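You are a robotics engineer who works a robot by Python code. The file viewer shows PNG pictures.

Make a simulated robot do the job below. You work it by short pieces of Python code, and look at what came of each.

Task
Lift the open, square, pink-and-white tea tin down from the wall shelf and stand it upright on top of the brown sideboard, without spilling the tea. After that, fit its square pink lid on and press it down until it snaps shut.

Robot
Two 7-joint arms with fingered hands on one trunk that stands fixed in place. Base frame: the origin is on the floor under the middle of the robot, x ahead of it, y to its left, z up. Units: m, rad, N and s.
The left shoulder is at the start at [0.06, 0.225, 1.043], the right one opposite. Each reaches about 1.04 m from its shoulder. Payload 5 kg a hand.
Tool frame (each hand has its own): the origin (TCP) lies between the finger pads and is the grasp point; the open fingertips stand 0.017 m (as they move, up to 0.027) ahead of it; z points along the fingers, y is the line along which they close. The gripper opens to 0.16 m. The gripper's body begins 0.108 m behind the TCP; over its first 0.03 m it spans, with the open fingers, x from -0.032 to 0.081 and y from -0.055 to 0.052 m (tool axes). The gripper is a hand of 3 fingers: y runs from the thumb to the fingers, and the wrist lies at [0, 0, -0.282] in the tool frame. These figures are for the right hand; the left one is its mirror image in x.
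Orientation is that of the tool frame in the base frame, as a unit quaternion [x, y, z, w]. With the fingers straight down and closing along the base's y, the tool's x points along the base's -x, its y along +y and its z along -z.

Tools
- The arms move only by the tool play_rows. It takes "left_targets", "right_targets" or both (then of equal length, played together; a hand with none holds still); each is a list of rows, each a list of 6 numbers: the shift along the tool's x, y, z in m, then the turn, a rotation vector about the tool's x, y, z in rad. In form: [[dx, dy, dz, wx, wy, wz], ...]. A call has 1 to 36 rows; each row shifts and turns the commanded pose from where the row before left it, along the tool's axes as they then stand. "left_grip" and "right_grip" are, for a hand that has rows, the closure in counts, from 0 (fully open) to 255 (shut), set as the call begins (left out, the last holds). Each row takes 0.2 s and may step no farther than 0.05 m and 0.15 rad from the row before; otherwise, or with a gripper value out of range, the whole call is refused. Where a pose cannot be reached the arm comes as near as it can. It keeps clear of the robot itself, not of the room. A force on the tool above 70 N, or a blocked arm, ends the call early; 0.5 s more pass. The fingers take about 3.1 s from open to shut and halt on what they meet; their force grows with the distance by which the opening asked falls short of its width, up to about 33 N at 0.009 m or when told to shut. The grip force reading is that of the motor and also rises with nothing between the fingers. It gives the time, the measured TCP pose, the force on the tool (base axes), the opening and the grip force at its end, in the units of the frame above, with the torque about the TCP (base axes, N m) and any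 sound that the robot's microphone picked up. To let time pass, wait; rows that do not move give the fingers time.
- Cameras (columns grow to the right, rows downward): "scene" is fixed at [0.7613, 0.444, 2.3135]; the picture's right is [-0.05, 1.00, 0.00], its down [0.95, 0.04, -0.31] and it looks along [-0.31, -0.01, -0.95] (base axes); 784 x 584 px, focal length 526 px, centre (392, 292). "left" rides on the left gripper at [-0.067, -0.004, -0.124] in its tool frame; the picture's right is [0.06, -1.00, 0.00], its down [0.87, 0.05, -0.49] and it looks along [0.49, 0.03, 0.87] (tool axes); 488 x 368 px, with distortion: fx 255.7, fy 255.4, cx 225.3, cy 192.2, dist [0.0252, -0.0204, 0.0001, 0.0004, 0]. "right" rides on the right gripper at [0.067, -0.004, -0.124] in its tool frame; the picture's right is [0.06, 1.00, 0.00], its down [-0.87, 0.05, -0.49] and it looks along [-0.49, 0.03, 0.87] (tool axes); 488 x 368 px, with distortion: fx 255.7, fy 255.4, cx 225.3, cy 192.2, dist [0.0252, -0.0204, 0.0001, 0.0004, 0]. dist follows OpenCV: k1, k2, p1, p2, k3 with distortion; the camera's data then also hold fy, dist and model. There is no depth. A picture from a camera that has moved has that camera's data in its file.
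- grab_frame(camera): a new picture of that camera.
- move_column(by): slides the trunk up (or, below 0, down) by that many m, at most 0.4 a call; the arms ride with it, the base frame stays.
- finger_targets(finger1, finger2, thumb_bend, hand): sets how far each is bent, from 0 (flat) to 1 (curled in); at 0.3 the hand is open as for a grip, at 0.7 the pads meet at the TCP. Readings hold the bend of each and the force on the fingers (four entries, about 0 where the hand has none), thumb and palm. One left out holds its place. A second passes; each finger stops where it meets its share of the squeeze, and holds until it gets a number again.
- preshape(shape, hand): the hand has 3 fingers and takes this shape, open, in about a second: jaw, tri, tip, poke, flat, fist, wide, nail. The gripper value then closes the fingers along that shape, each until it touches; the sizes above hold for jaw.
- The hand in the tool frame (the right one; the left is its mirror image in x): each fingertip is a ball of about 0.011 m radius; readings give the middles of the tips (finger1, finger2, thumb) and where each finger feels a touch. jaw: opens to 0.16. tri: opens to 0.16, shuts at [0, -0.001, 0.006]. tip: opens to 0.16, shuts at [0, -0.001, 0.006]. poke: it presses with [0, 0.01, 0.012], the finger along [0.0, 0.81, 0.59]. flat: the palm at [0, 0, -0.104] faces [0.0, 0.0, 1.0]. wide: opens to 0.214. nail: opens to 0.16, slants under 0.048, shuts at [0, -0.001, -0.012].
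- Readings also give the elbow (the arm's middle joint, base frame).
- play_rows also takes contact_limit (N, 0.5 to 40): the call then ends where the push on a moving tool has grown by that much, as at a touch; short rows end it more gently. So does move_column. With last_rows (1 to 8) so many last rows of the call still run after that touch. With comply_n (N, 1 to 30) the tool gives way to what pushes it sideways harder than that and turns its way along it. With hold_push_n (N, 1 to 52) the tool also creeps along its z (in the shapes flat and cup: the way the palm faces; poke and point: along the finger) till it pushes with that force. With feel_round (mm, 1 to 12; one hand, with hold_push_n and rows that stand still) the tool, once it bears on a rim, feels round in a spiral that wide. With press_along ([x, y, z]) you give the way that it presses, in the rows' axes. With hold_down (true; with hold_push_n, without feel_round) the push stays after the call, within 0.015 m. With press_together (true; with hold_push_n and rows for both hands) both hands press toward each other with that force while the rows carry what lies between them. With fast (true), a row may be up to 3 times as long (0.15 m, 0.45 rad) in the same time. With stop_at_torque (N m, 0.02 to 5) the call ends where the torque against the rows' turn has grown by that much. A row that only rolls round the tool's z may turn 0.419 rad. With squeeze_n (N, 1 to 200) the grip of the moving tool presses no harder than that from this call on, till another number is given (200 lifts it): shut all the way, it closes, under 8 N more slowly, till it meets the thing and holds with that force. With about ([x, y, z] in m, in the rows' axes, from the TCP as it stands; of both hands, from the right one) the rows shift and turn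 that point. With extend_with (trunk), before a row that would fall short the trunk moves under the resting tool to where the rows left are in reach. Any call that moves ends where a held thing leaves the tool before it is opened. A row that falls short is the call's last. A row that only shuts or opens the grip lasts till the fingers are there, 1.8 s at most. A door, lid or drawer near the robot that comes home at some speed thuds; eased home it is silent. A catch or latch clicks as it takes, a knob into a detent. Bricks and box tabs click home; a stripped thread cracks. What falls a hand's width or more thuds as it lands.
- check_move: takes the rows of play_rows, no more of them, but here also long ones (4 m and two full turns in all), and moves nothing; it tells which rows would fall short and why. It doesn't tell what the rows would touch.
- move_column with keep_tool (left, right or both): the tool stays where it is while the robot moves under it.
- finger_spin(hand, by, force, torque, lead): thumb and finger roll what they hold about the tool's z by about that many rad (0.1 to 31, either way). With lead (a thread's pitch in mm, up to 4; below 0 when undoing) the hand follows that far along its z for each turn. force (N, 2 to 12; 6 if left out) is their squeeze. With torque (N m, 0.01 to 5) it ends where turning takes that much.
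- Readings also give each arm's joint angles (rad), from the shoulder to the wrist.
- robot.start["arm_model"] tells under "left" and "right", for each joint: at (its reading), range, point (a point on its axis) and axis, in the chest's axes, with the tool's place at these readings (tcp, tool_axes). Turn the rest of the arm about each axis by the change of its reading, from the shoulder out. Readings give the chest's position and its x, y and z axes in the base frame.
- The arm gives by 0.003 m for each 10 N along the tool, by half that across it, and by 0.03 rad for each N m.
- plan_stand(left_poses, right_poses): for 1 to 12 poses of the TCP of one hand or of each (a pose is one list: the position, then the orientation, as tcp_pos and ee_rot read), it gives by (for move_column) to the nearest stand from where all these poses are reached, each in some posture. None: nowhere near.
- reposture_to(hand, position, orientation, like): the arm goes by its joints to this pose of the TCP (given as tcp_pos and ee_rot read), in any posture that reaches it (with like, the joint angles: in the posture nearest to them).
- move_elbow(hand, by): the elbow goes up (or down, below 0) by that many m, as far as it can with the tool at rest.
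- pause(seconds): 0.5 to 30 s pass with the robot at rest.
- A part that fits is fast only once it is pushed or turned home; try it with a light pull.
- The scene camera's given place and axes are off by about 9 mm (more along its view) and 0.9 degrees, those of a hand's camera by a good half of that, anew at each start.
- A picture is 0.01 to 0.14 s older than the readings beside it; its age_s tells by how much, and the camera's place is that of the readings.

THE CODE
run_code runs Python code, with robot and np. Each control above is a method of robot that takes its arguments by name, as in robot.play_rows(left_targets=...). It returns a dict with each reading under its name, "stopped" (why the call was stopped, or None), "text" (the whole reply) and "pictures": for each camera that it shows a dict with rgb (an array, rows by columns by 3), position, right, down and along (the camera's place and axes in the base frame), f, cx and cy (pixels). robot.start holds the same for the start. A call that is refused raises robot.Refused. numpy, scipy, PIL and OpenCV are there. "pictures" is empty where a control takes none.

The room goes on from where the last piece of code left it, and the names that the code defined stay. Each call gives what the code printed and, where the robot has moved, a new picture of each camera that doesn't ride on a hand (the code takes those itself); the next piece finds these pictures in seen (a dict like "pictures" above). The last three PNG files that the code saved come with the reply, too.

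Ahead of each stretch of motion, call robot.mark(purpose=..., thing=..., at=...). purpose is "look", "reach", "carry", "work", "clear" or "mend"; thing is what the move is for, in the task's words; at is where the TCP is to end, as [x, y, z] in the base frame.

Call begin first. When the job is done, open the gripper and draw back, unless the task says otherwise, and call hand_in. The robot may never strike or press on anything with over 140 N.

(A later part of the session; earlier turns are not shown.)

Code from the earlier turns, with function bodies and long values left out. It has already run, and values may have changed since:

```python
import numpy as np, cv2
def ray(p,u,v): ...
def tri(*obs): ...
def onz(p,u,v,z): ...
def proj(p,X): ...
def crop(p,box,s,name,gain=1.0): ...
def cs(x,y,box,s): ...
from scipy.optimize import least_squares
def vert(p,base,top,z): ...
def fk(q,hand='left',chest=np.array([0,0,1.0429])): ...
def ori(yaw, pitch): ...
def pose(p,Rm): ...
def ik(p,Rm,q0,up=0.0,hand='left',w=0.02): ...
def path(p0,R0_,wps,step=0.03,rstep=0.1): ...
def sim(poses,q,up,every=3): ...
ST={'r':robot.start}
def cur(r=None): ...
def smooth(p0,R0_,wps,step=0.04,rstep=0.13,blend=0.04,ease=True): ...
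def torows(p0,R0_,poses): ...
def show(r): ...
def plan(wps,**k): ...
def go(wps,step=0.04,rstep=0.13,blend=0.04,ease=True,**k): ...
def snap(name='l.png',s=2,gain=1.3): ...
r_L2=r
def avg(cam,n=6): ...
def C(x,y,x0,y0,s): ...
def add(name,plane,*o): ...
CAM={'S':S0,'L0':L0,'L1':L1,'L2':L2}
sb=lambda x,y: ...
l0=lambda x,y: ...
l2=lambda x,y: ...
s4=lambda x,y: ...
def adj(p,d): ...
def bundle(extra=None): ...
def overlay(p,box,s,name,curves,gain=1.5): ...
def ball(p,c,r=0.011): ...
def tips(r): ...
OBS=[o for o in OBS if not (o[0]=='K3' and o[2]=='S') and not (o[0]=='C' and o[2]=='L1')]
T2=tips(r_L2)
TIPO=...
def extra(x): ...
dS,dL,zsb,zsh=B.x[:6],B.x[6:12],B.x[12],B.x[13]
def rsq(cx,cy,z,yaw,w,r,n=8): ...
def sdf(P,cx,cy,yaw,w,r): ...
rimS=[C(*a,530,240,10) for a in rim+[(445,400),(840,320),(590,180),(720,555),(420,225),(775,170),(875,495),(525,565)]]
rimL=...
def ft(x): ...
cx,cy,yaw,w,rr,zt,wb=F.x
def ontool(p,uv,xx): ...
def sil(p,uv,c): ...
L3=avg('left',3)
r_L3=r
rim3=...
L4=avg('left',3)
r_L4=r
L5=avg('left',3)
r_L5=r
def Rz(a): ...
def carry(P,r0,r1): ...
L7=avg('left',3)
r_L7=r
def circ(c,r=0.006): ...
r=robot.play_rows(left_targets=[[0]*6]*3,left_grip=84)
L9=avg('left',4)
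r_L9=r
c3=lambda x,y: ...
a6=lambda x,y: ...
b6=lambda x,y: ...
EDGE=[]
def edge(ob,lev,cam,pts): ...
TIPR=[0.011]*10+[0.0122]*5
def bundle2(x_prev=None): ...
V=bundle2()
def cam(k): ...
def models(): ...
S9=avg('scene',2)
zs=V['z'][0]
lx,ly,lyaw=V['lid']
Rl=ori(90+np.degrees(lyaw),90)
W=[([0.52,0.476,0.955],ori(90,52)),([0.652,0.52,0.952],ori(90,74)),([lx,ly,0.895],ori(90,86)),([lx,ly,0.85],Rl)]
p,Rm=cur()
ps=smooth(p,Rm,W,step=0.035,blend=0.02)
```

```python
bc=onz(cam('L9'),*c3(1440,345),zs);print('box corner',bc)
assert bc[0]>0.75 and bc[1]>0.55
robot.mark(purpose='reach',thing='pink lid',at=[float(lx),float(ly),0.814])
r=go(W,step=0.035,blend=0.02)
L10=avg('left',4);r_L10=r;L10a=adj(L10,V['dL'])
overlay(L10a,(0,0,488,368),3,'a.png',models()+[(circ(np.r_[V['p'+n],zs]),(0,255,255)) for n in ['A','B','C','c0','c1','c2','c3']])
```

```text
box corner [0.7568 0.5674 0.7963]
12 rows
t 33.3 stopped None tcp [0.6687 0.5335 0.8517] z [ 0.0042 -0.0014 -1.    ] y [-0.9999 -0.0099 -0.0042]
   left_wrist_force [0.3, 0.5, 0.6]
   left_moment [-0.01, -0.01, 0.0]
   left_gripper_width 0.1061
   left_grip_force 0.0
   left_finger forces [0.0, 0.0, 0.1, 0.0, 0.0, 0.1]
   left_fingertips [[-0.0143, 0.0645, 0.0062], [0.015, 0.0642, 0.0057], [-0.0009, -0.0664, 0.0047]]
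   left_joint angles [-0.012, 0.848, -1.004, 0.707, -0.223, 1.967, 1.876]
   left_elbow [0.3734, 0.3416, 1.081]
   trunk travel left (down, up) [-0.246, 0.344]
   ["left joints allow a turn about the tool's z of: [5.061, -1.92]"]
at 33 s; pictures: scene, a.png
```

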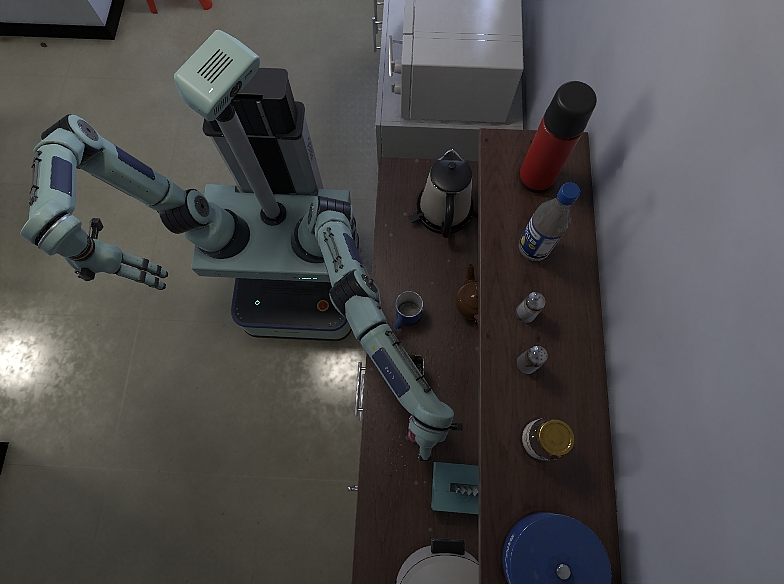

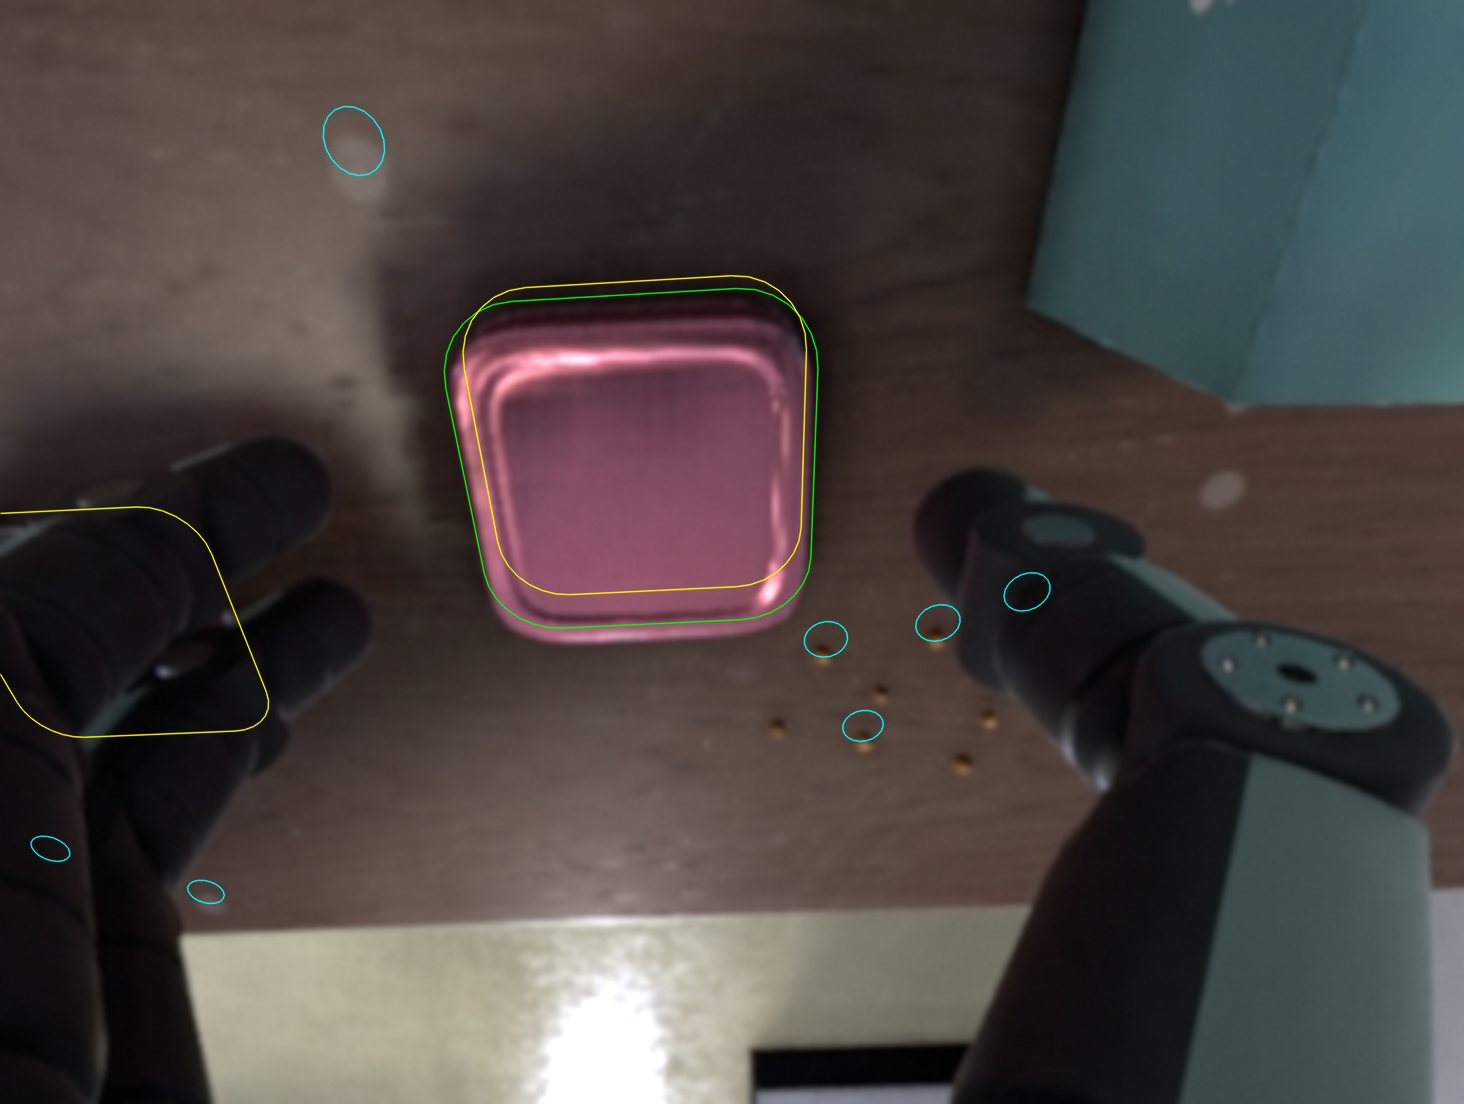

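```python
crop(L10,(100,35,350,270),6,'a.png',2.0)
print(L10['position'], cur()[0]+cur()[1]@np.array([-0.067,-0.004,-0.124]))
for k,rr_ in [('L2',r_L2),('L3',r_L3),('L4',r_L4),('L5',r_L5),('L7',r_L7),('L9',r_L9)]:
    p,Rm=cur(rr_);print(k,Rm.T@(CAM[k]['position']-p),Rm.T@CAM[k]['along'],Rm.T@CAM[k]['right'], np.array(rr_['chest position']), fk(rr_['left_joint angles'],chest=np.array(rr_['chest position']))[0]-p)
p,Rm=cur(r_L10);print(Rm.T@(L10['position']-p),Rm.T@L10['along'],Rm.T@L10['right'],fk(r_L10['left_joint angles'],chest=np.array(r_L10['chest position']))[0]-p)
```

```text
[0.6723 0.598  0.976 ] [0.6715 0.6007 0.9756]
L2 [-0.0667 -0.0049 -0.1254] [0.492  0.0296 0.8701] [ 0.0621 -0.9981 -0.0011] [-0.0008 -0.0005  1.1976] [ 0.     -0.0017  0.0007]
L3 [-0.0665 -0.0035 -0.1229] [0.4895 0.0315 0.8714] [ 0.0614 -0.9982  0.0017] [-0.0009 -0.0005  1.1976] [-0.0018 -0.0003 -0.0002]
L4 [-0.0675 -0.003  -0.125 ] [0.4899 0.0302 0.8713] [ 0.0603 -0.9981  0.0007] [-0.0008 -0.0004  1.1976] [-0.0006 -0.001   0.0014]
L5 [-0.0678 -0.0034 -0.1235] [0.4907 0.0313 0.8708] [ 0.0602 -0.9982  0.0021] [-0.0009 -0.0004  1.1976] [-0.0007 -0.0001  0.0004]
L7 [-0.0672 -0.0042 -0.1243] [0.4902 0.0315 0.8711] [ 0.0628 -0.998   0.0007] [-0.0007 -0.0006  1.1978] [-0.0016 -0.0016 -0.0004]
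L9 [-0.0669 -0.0035 -0.1248] [0.4891 0.0313 0.8717] [ 0.0624 -0.998   0.001 ] [-0.     -0.0008  0.8576] [-0.0006 -0.0002  0.0008]
[-0.0643 -0.0048 -0.1244] [0.4878 0.0335 0.8723] [ 0.0633 -0.998   0.0029] [ 0.0004 -0.0015 -0.0001]
at 33 s; pictures: a.png
```

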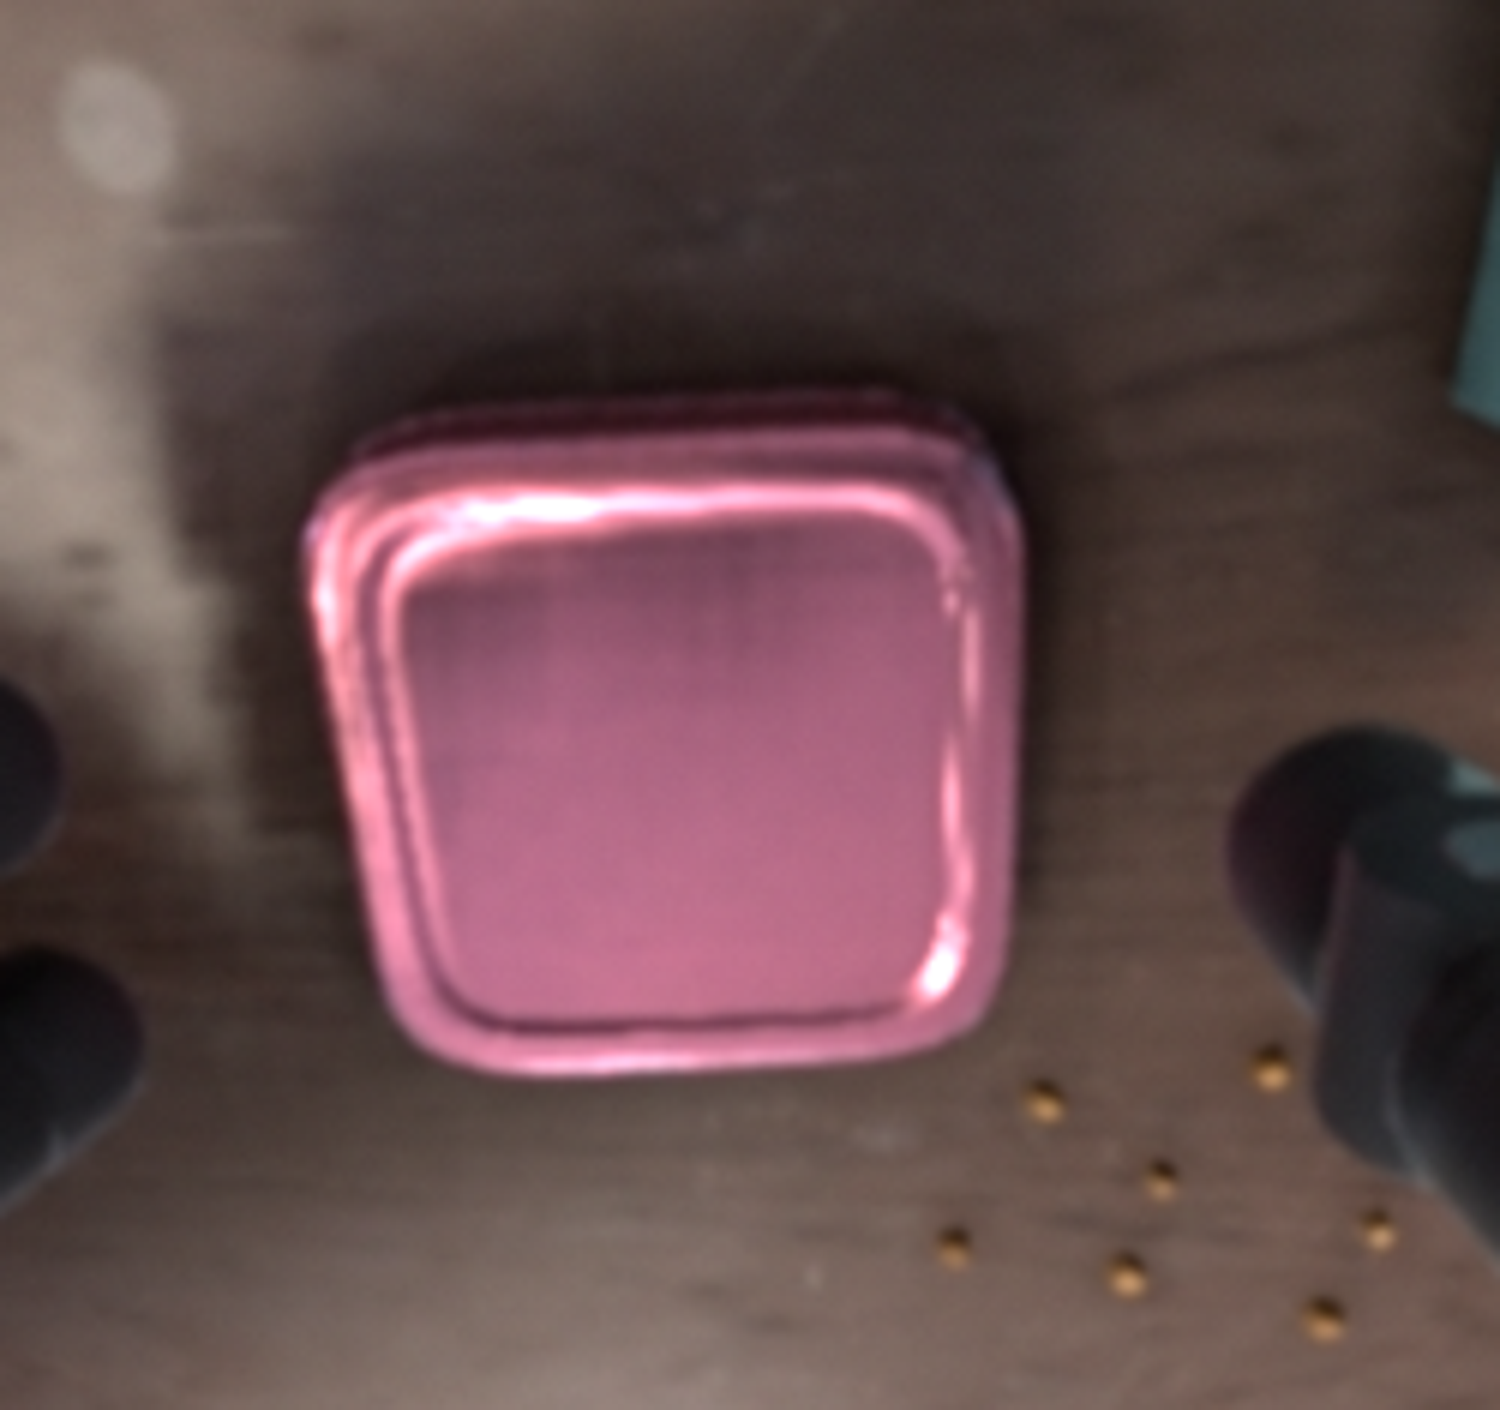

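```python
CAM.update(L10=L10)
e6=lambda x,y:C(x,y,100,35,6)
for n,a in dict(C=(117,128),c0=(1045,1101),c1=(1271,1068),c3=(1128,1274)).items(): add(n,'sb',('L10',e6(*a)))
add('B','sb',('L10',c3(211,905)))
edge('lid','top','L10',[e6(*a) for a in [(305,580),(338,760),(372,930),(540,1079),(700,1071),(860,1061),(1010,930),(1018,750),(1024,570),(420,1045),(978,1030)]])
edge('lid','bot','L10',[e6(*a) for a in [(470,405),(660,396),(850,387)]])
V=bundle2(V);zs=V['z'][0]
overlay(cam('L10'),(100,35,350,270),4,'a.png',models(),2)
def incam(p,d=None):
    # picture with the camera's pose given in the tool frame (from the mount's figures plus the fitted offset)
    q=dict(p);q['position']=np.array([-0.0670,-0.0038,-0.1243]);al=np.array([0.4900,0.0310,0.8712]);ri=np.array([0.0616,-0.9981,0.0009])
    q['along'],q['right'],q['down']=al,ri,np.cross(al,ri);return adj(q,V['dL'] if d is None else d)
def toolpose(k):
    c=cam(k);t=incam(CAM[k]);Bc=np.stack([c['right'],c['down'],c['along']],1);Bt=np.stack([t['right'],t['down'],t['along']],1);Rm=Bc@Bt.T
    return c['position']-Rm@t['position'],Rm
print(toolpose('L10'),cur())
```

```text
dS [ 0.008  -0.0022 -0.0118  0.0012 -0.0012 -0.0031] [0.0023 0.0019 0.0026 0.0017 0.002  0.0027]
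dL [ 0.0088 -0.0016  0.0005 -0.0077  0.0046 -0.0055] [0.0008 0.0008 0.0013 0.0018 0.0018 0.0027]
z [0.7977 1.328 ] [0.0017 0.0014]
t0 [0.4309 0.7957 0.2318] [0.0009 0.0011 0.005 ]
t1 [0.5199 0.486  0.0023] [0.001  0.0011 0.0087]
tin [0.0733 0.014  0.1136] [0.0005 0.0006 0.0008]
lid [0.6694 0.531  0.0086] [0.0011 0.0012 0.01  ]
lidd [0.0779 0.0157 0.016 ] [0.0004 0.001  0.0005]
nL0 [-0.0001  0.0001 -0.0002 -0.0002 -0.0012 -0.0005] 
nL1 [ 0.0001  0.0002 -0.0001 -0.0021  0.0015 -0.0011] 
nL2 [-0.0005 -0.0003  0.0003 -0.0014  0.0004  0.0003] 
nL9 [ 0.0001  0.0001  0.0001 -0.0009  0.0003 -0.0003] 
nL3 [ 0.0001  0.     -0.0003  0.      0.0007 -0.0005] 
nL4 [ 0.0007 -0.0001  0.0004  0.0007  0.0007 -0.0003] 
nL5 [ 0.0001  0.0006  0.0002  0.0001  0.0005 -0.0001] 
nL7 [-0.      0.0001  0.0002 -0.0003 -0.0004  0.0009] 
nL10 [-0.0002 -0.0015 -0.0008  0.0057 -0.002   0.0007] 
rms 0.6033067921945482 3.072013498220514
(array([0.669 , 0.5336, 0.8512]), array([[ 0.0067, -1.    ,  0.0012],
       [-1.    , -0.0066,  0.0068],
       [-0.0068, -0.0013, -1.    ]])) (array([0.6687, 0.5335, 0.8517]), array([[ 0.0099, -0.9999,  0.0042],
       [-1.    , -0.0099, -0.0014],
       [ 0.0014, -0.0042, -1.    ]]))
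at 33 s; pictures: a.png
```

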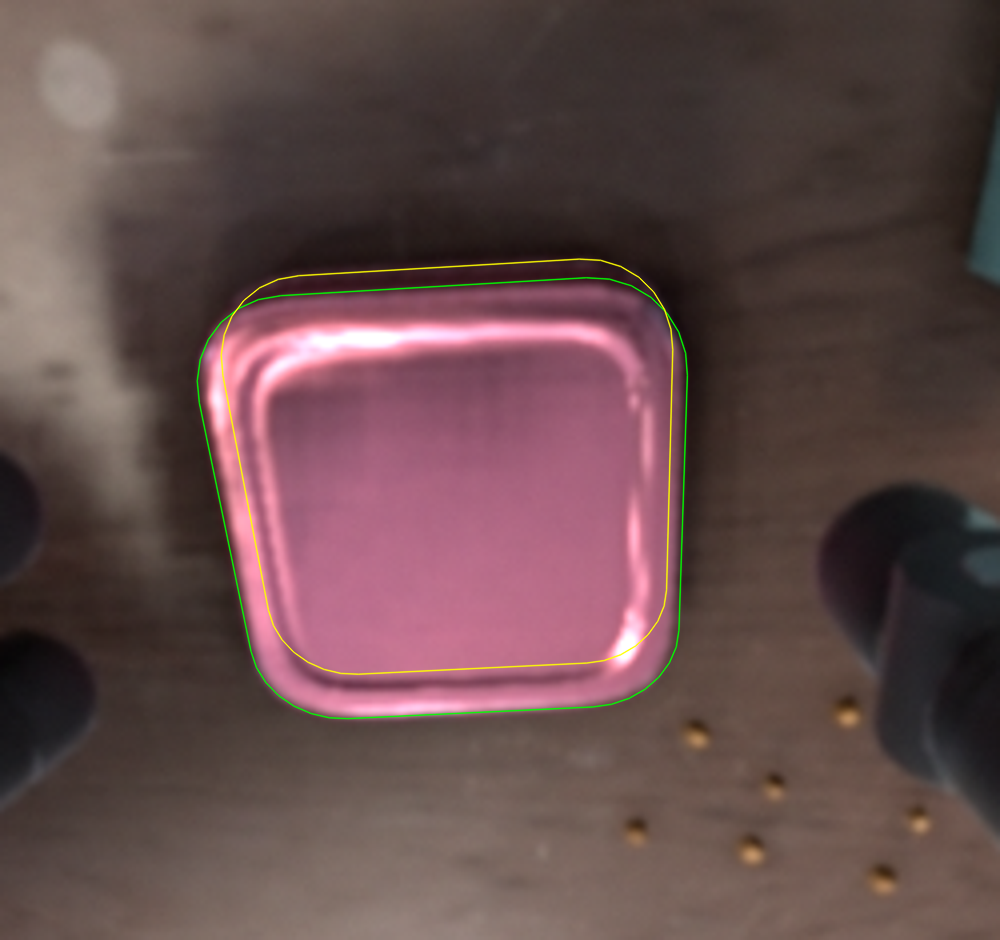

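```python
rows=[[0.0026/5,0,0.005,0,0,0]]*5+[[0,0,0.003,0,0,0]]*3+[[0,0,0.002,0,0,0]]*4
r=robot.play_rows(left_targets=rows,contact_limit=2.5);show(r)
L11=avg('left',3);r_L11=r;L11a=adj(L11,V['dL'])
overlay(L11a,(0,0,488,368),3,'a.png',models()[2:],1.8)
```

```text
t 35.6 stopped stopped in row 9 (left hand): the force on the tool changed by as much as was asked; the commanded pose now lies on the row's line, as far along as the tool got tcp [0.6686 0.5314 0.8183] z [ 0.0028  0.     -1.    ] y [-0.9999 -0.0099 -0.0028]
   left_wrist_force [-0.2, 1.1, 1.0]
   left_moment [-0.01, 0.06, -0.01]
   left_gripper_width 0.1069
   left_grip_force 0.0
   left_finger forces [0.1, 1.3, 0.1, 0.1, 0.1, 0.0]
   left_fingertips [[-0.0143, 0.0645, 0.0062], [0.015, 0.0642, 0.0057], [-0.0009, -0.0664, 0.0047]]
   left_joint angles [-0.04, 0.848, -1.0, 0.826, -0.162, 1.824, 1.93]
   left_elbow [0.3771, 0.3268, 1.0859]
   trunk travel left (down, up) [-0.246, 0.344]
   ["left joints allow a turn about the tool's z of: [5.236, -1.92]", "stopped in row 9 (left hand): the force on the tool changed by as much as was asked; the commanded pose now lies on the row's line, as far along as the tool got"]
at 36 s; pictures: scene, a.png
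```

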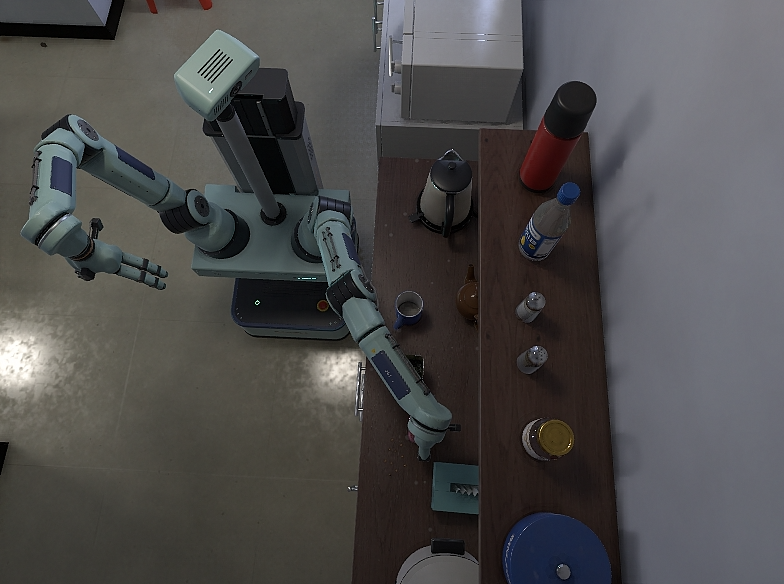

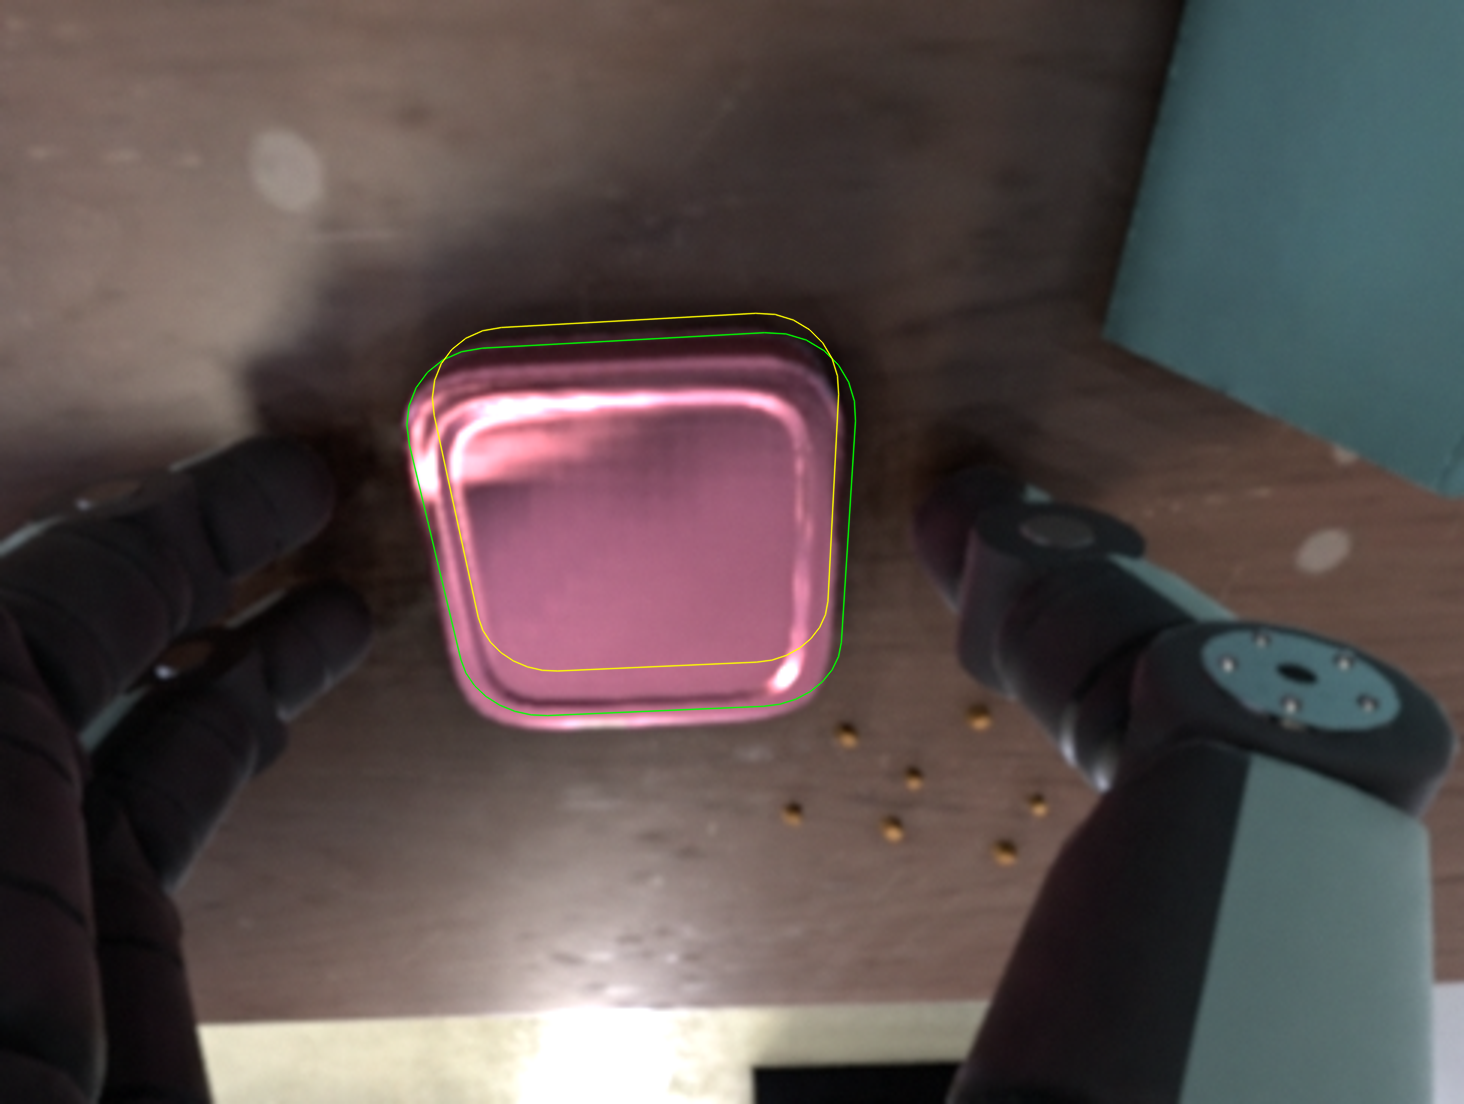

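```python
crop(L11,(120,95,300,255),8,'a.png',2.2)
print(L11['position']-cur()[1]@np.array([-0.067,-0.0038,-0.1243]),cur()[0],fk(r_L11['left_joint angles'],chest=np.array(r_L11['chest position']))[0])
```

```text
[0.6677 0.5306 0.8195] [0.6686 0.5314 0.8183] [0.668  0.5315 0.8187]
at 36 s; pictures: a.png
```

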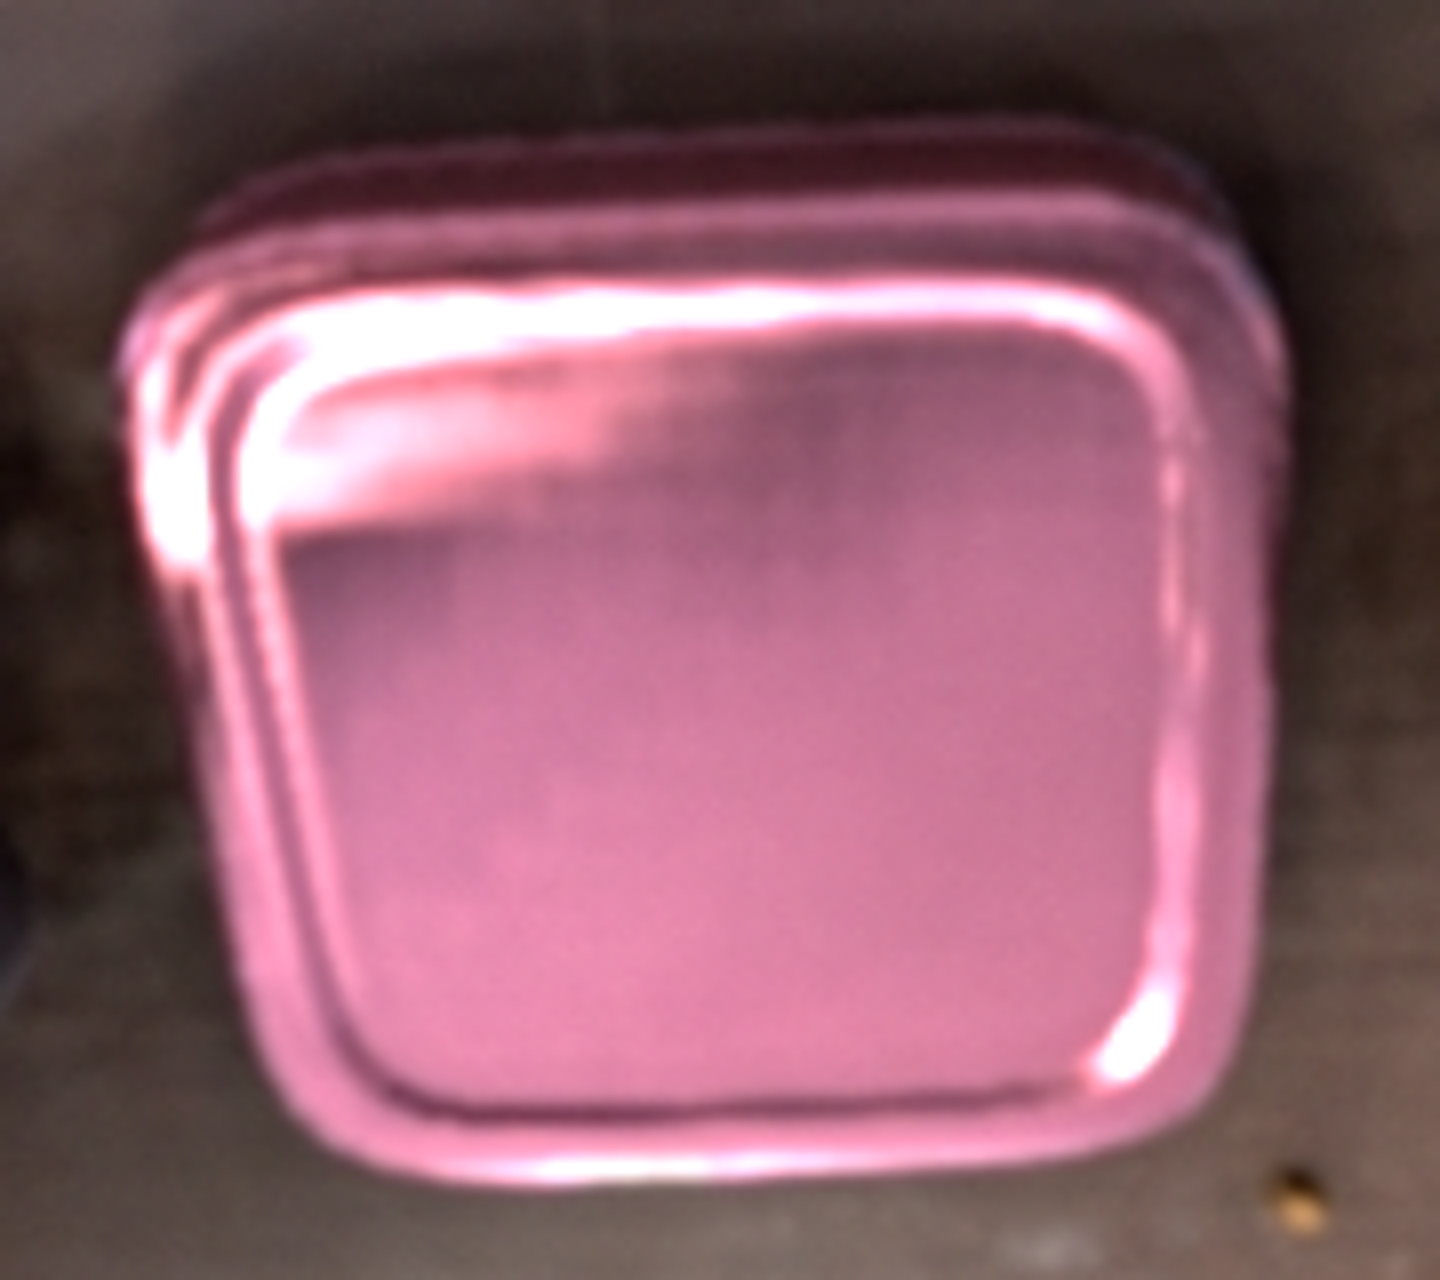

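```python
e8=lambda x,y:C(x,y,120,95,8)
top11=[e8(*a) for a in [(125,440),(190,740),(235,960),(500,1188),(750,1177),(1000,1163),(1258,930),(1275,700),(1290,420),(310,1128),(1205,1105),(420,208),(720,195),(1020,184),(160,288),(1240,265)]]
bot11=[e8(*a) for a in [(400,147),(700,128),(1000,114),(235,190),(1170,155)]]
Lt=incam(L11)
for zb in [0.017,0.018]:
    Fl=least_squares(lambda x:[sdf(onz(Lt,*u,zb-x[5]),*x[:5]) for u in top11]+[sdf(onz(Lt,*u,zb),*x[:5]) for u in bot11],[0,0,0,0.077,0.015,0.016],x_scale=0.01)
    print(zb,Fl.x,np.abs(Fl.fun).max())
```

```text
0.017 [-0.0013 -0.0012  0.0071  0.0732  0.0143  0.0197] 0.0009183094604785728
0.018 [-0.0009 -0.0011  0.0071  0.0737  0.0144  0.0198] 0.0009248667668052442
at 36 s; pictures: none, as the robot has not moved
```

```python
r=robot.play_rows(left_targets=[[0,0,-0.0005,0,0,0]]+[[0]*6]*7,left_grip=255,squeeze_n=14);show(r)
L12=avg('left',3);r_L12=r
def lidcurves(x,zb=0.0175): return [(rsq(x[0],x[1],zb-x[5],x[2],x[3],x[4]),(0,255,0)),(rsq(x[0],x[1],zb,x[2],x[3],x[4]),(255,255,0))]
overlay(incam(L12),(60,70,380,290),4,'a.png',lidcurves(Fl.x),2)
```

```text
t 38.9 stopped None tcp [0.6683 0.5314 0.8187] z [ 0.0028  0.     -1.    ] y [-0.9999 -0.0113 -0.0028]
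   left_wrist_force [-1.0, 0.2, 0.4]
   left_moment [0.01, 0.05, -0.04]
   left_gripper_width 0.0762
   left_grip_force 14.0
   left_finger forces [7.1, 7.0, 0.0, 0.0, 13.2, 0.1]
   left_fingertips [[-0.0148, 0.0473, 0.0055], [0.015, 0.0472, 0.0062], [-0.0006, -0.0522, 0.0053]]
   left_joint angles [-0.042, 0.848, -1.0, 0.827, -0.162, 1.824, 1.93]
   left_elbow [0.3771, 0.3268, 1.0859]
   trunk travel left (down, up) [-0.246, 0.344]
   ["left joints allow a turn about the tool's z of: [5.236, -1.92]"]
at 39 s; pictures: scene, a.png
```

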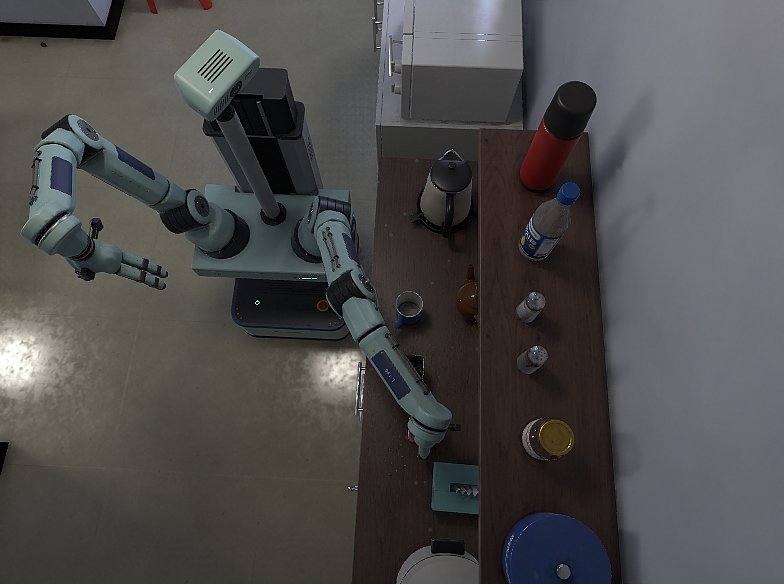

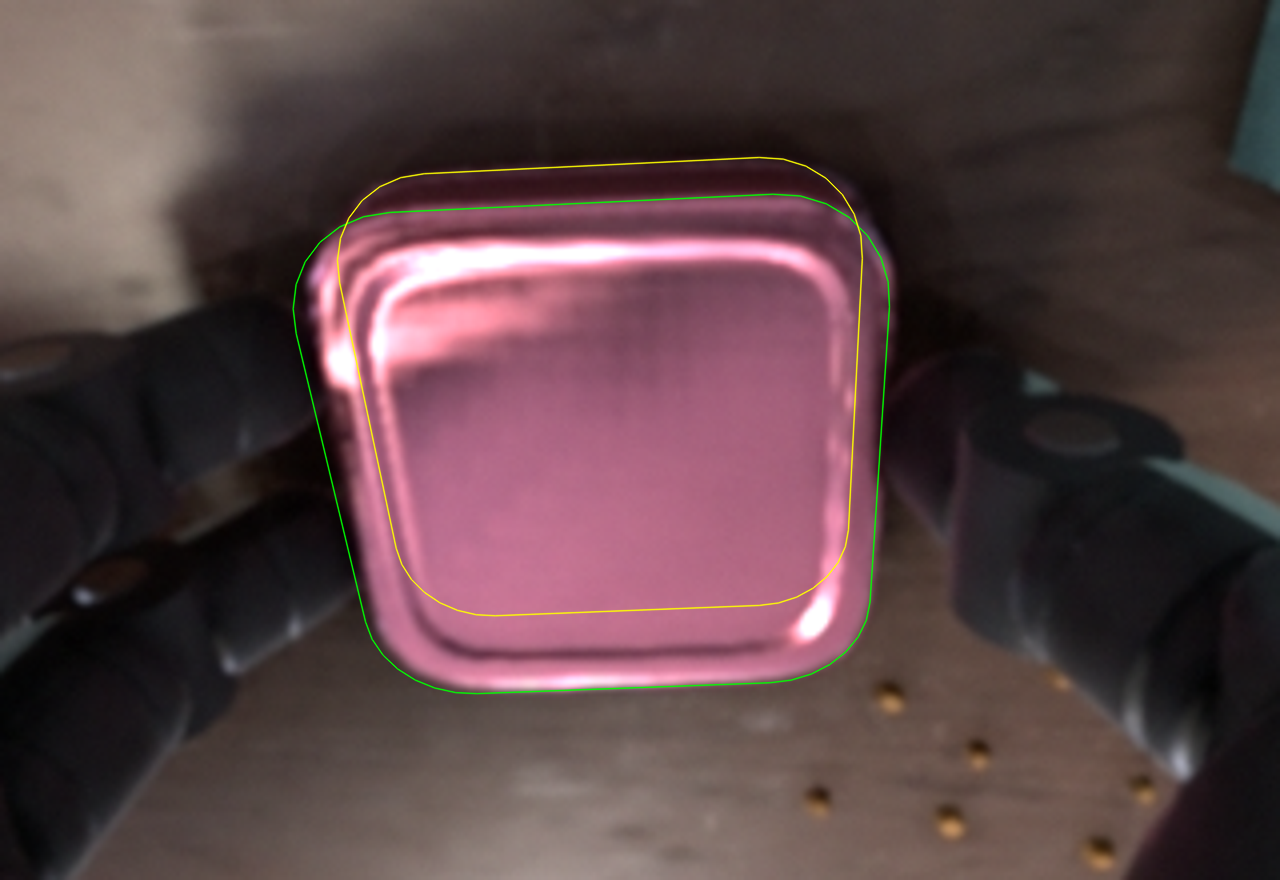

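```python
tx,ty,tyaw=V['t1'];Rt=ori(90+np.degrees(tyaw),90)
p,Rm=cur()
W=[([0.664,0.529,0.865],Rm),([0.63,0.513,0.957],Rt),([tx-0.002,ty-0.012,0.965],Rt)]
print(robot.check_move(left_targets=plan(W,step=0.03,blend=0.02))['text'])
robot.mark(purpose='carry',thing='pink lid',at=[float(tx-0.002),float(ty),0.92])
r=go(W,step=0.03,blend=0.02)
L13=avg('left',4);r_L13=r
crop(L13,(110,50,310,260),7,'a.png',1.8)
overlay(adj(L13,V['dL']),(0,0,488,368),3,'b.png',models()[:2],1.6)
```

```text
every row is in reach
left fingertips at the last pose, as now bent (base frame): [[0.472, 0.488, 0.96], [0.472, 0.458, 0.96], [0.571, 0.474, 0.961]]
11 rows
t 41.5 stopped None tcp [0.5189 0.4736 0.9664] z [ 0.0014  0.0014 -1.    ] y [-1.     -0.0042 -0.0014]
   left_wrist_force [-0.6, 0.4, 0.1]
   left_moment [0.05, -0.03, -0.01]
   left_gripper_width 0.0761
   left_grip_force 14.0
   left_finger forces [6.8, 6.5, 0.1, 0.0, 13.4, 0.0]
   left_fingertips [[-0.0148, 0.0457, 0.0054], [0.015, 0.0472, 0.0062], [-0.0006, -0.0522, 0.0053]]
   left_joint angles [-0.614, 0.386, -1.225, 1.288, -0.52, 1.847, 2.014]
   left_elbow [0.2177, 0.2885, 1.2244]
   trunk travel left (down, up) [-0.246, 0.344]
   ["left joints allow a turn about the tool's z of: [5.236, -2.443]"]
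at 41 s; pictures: scene, a.png, b.png
```

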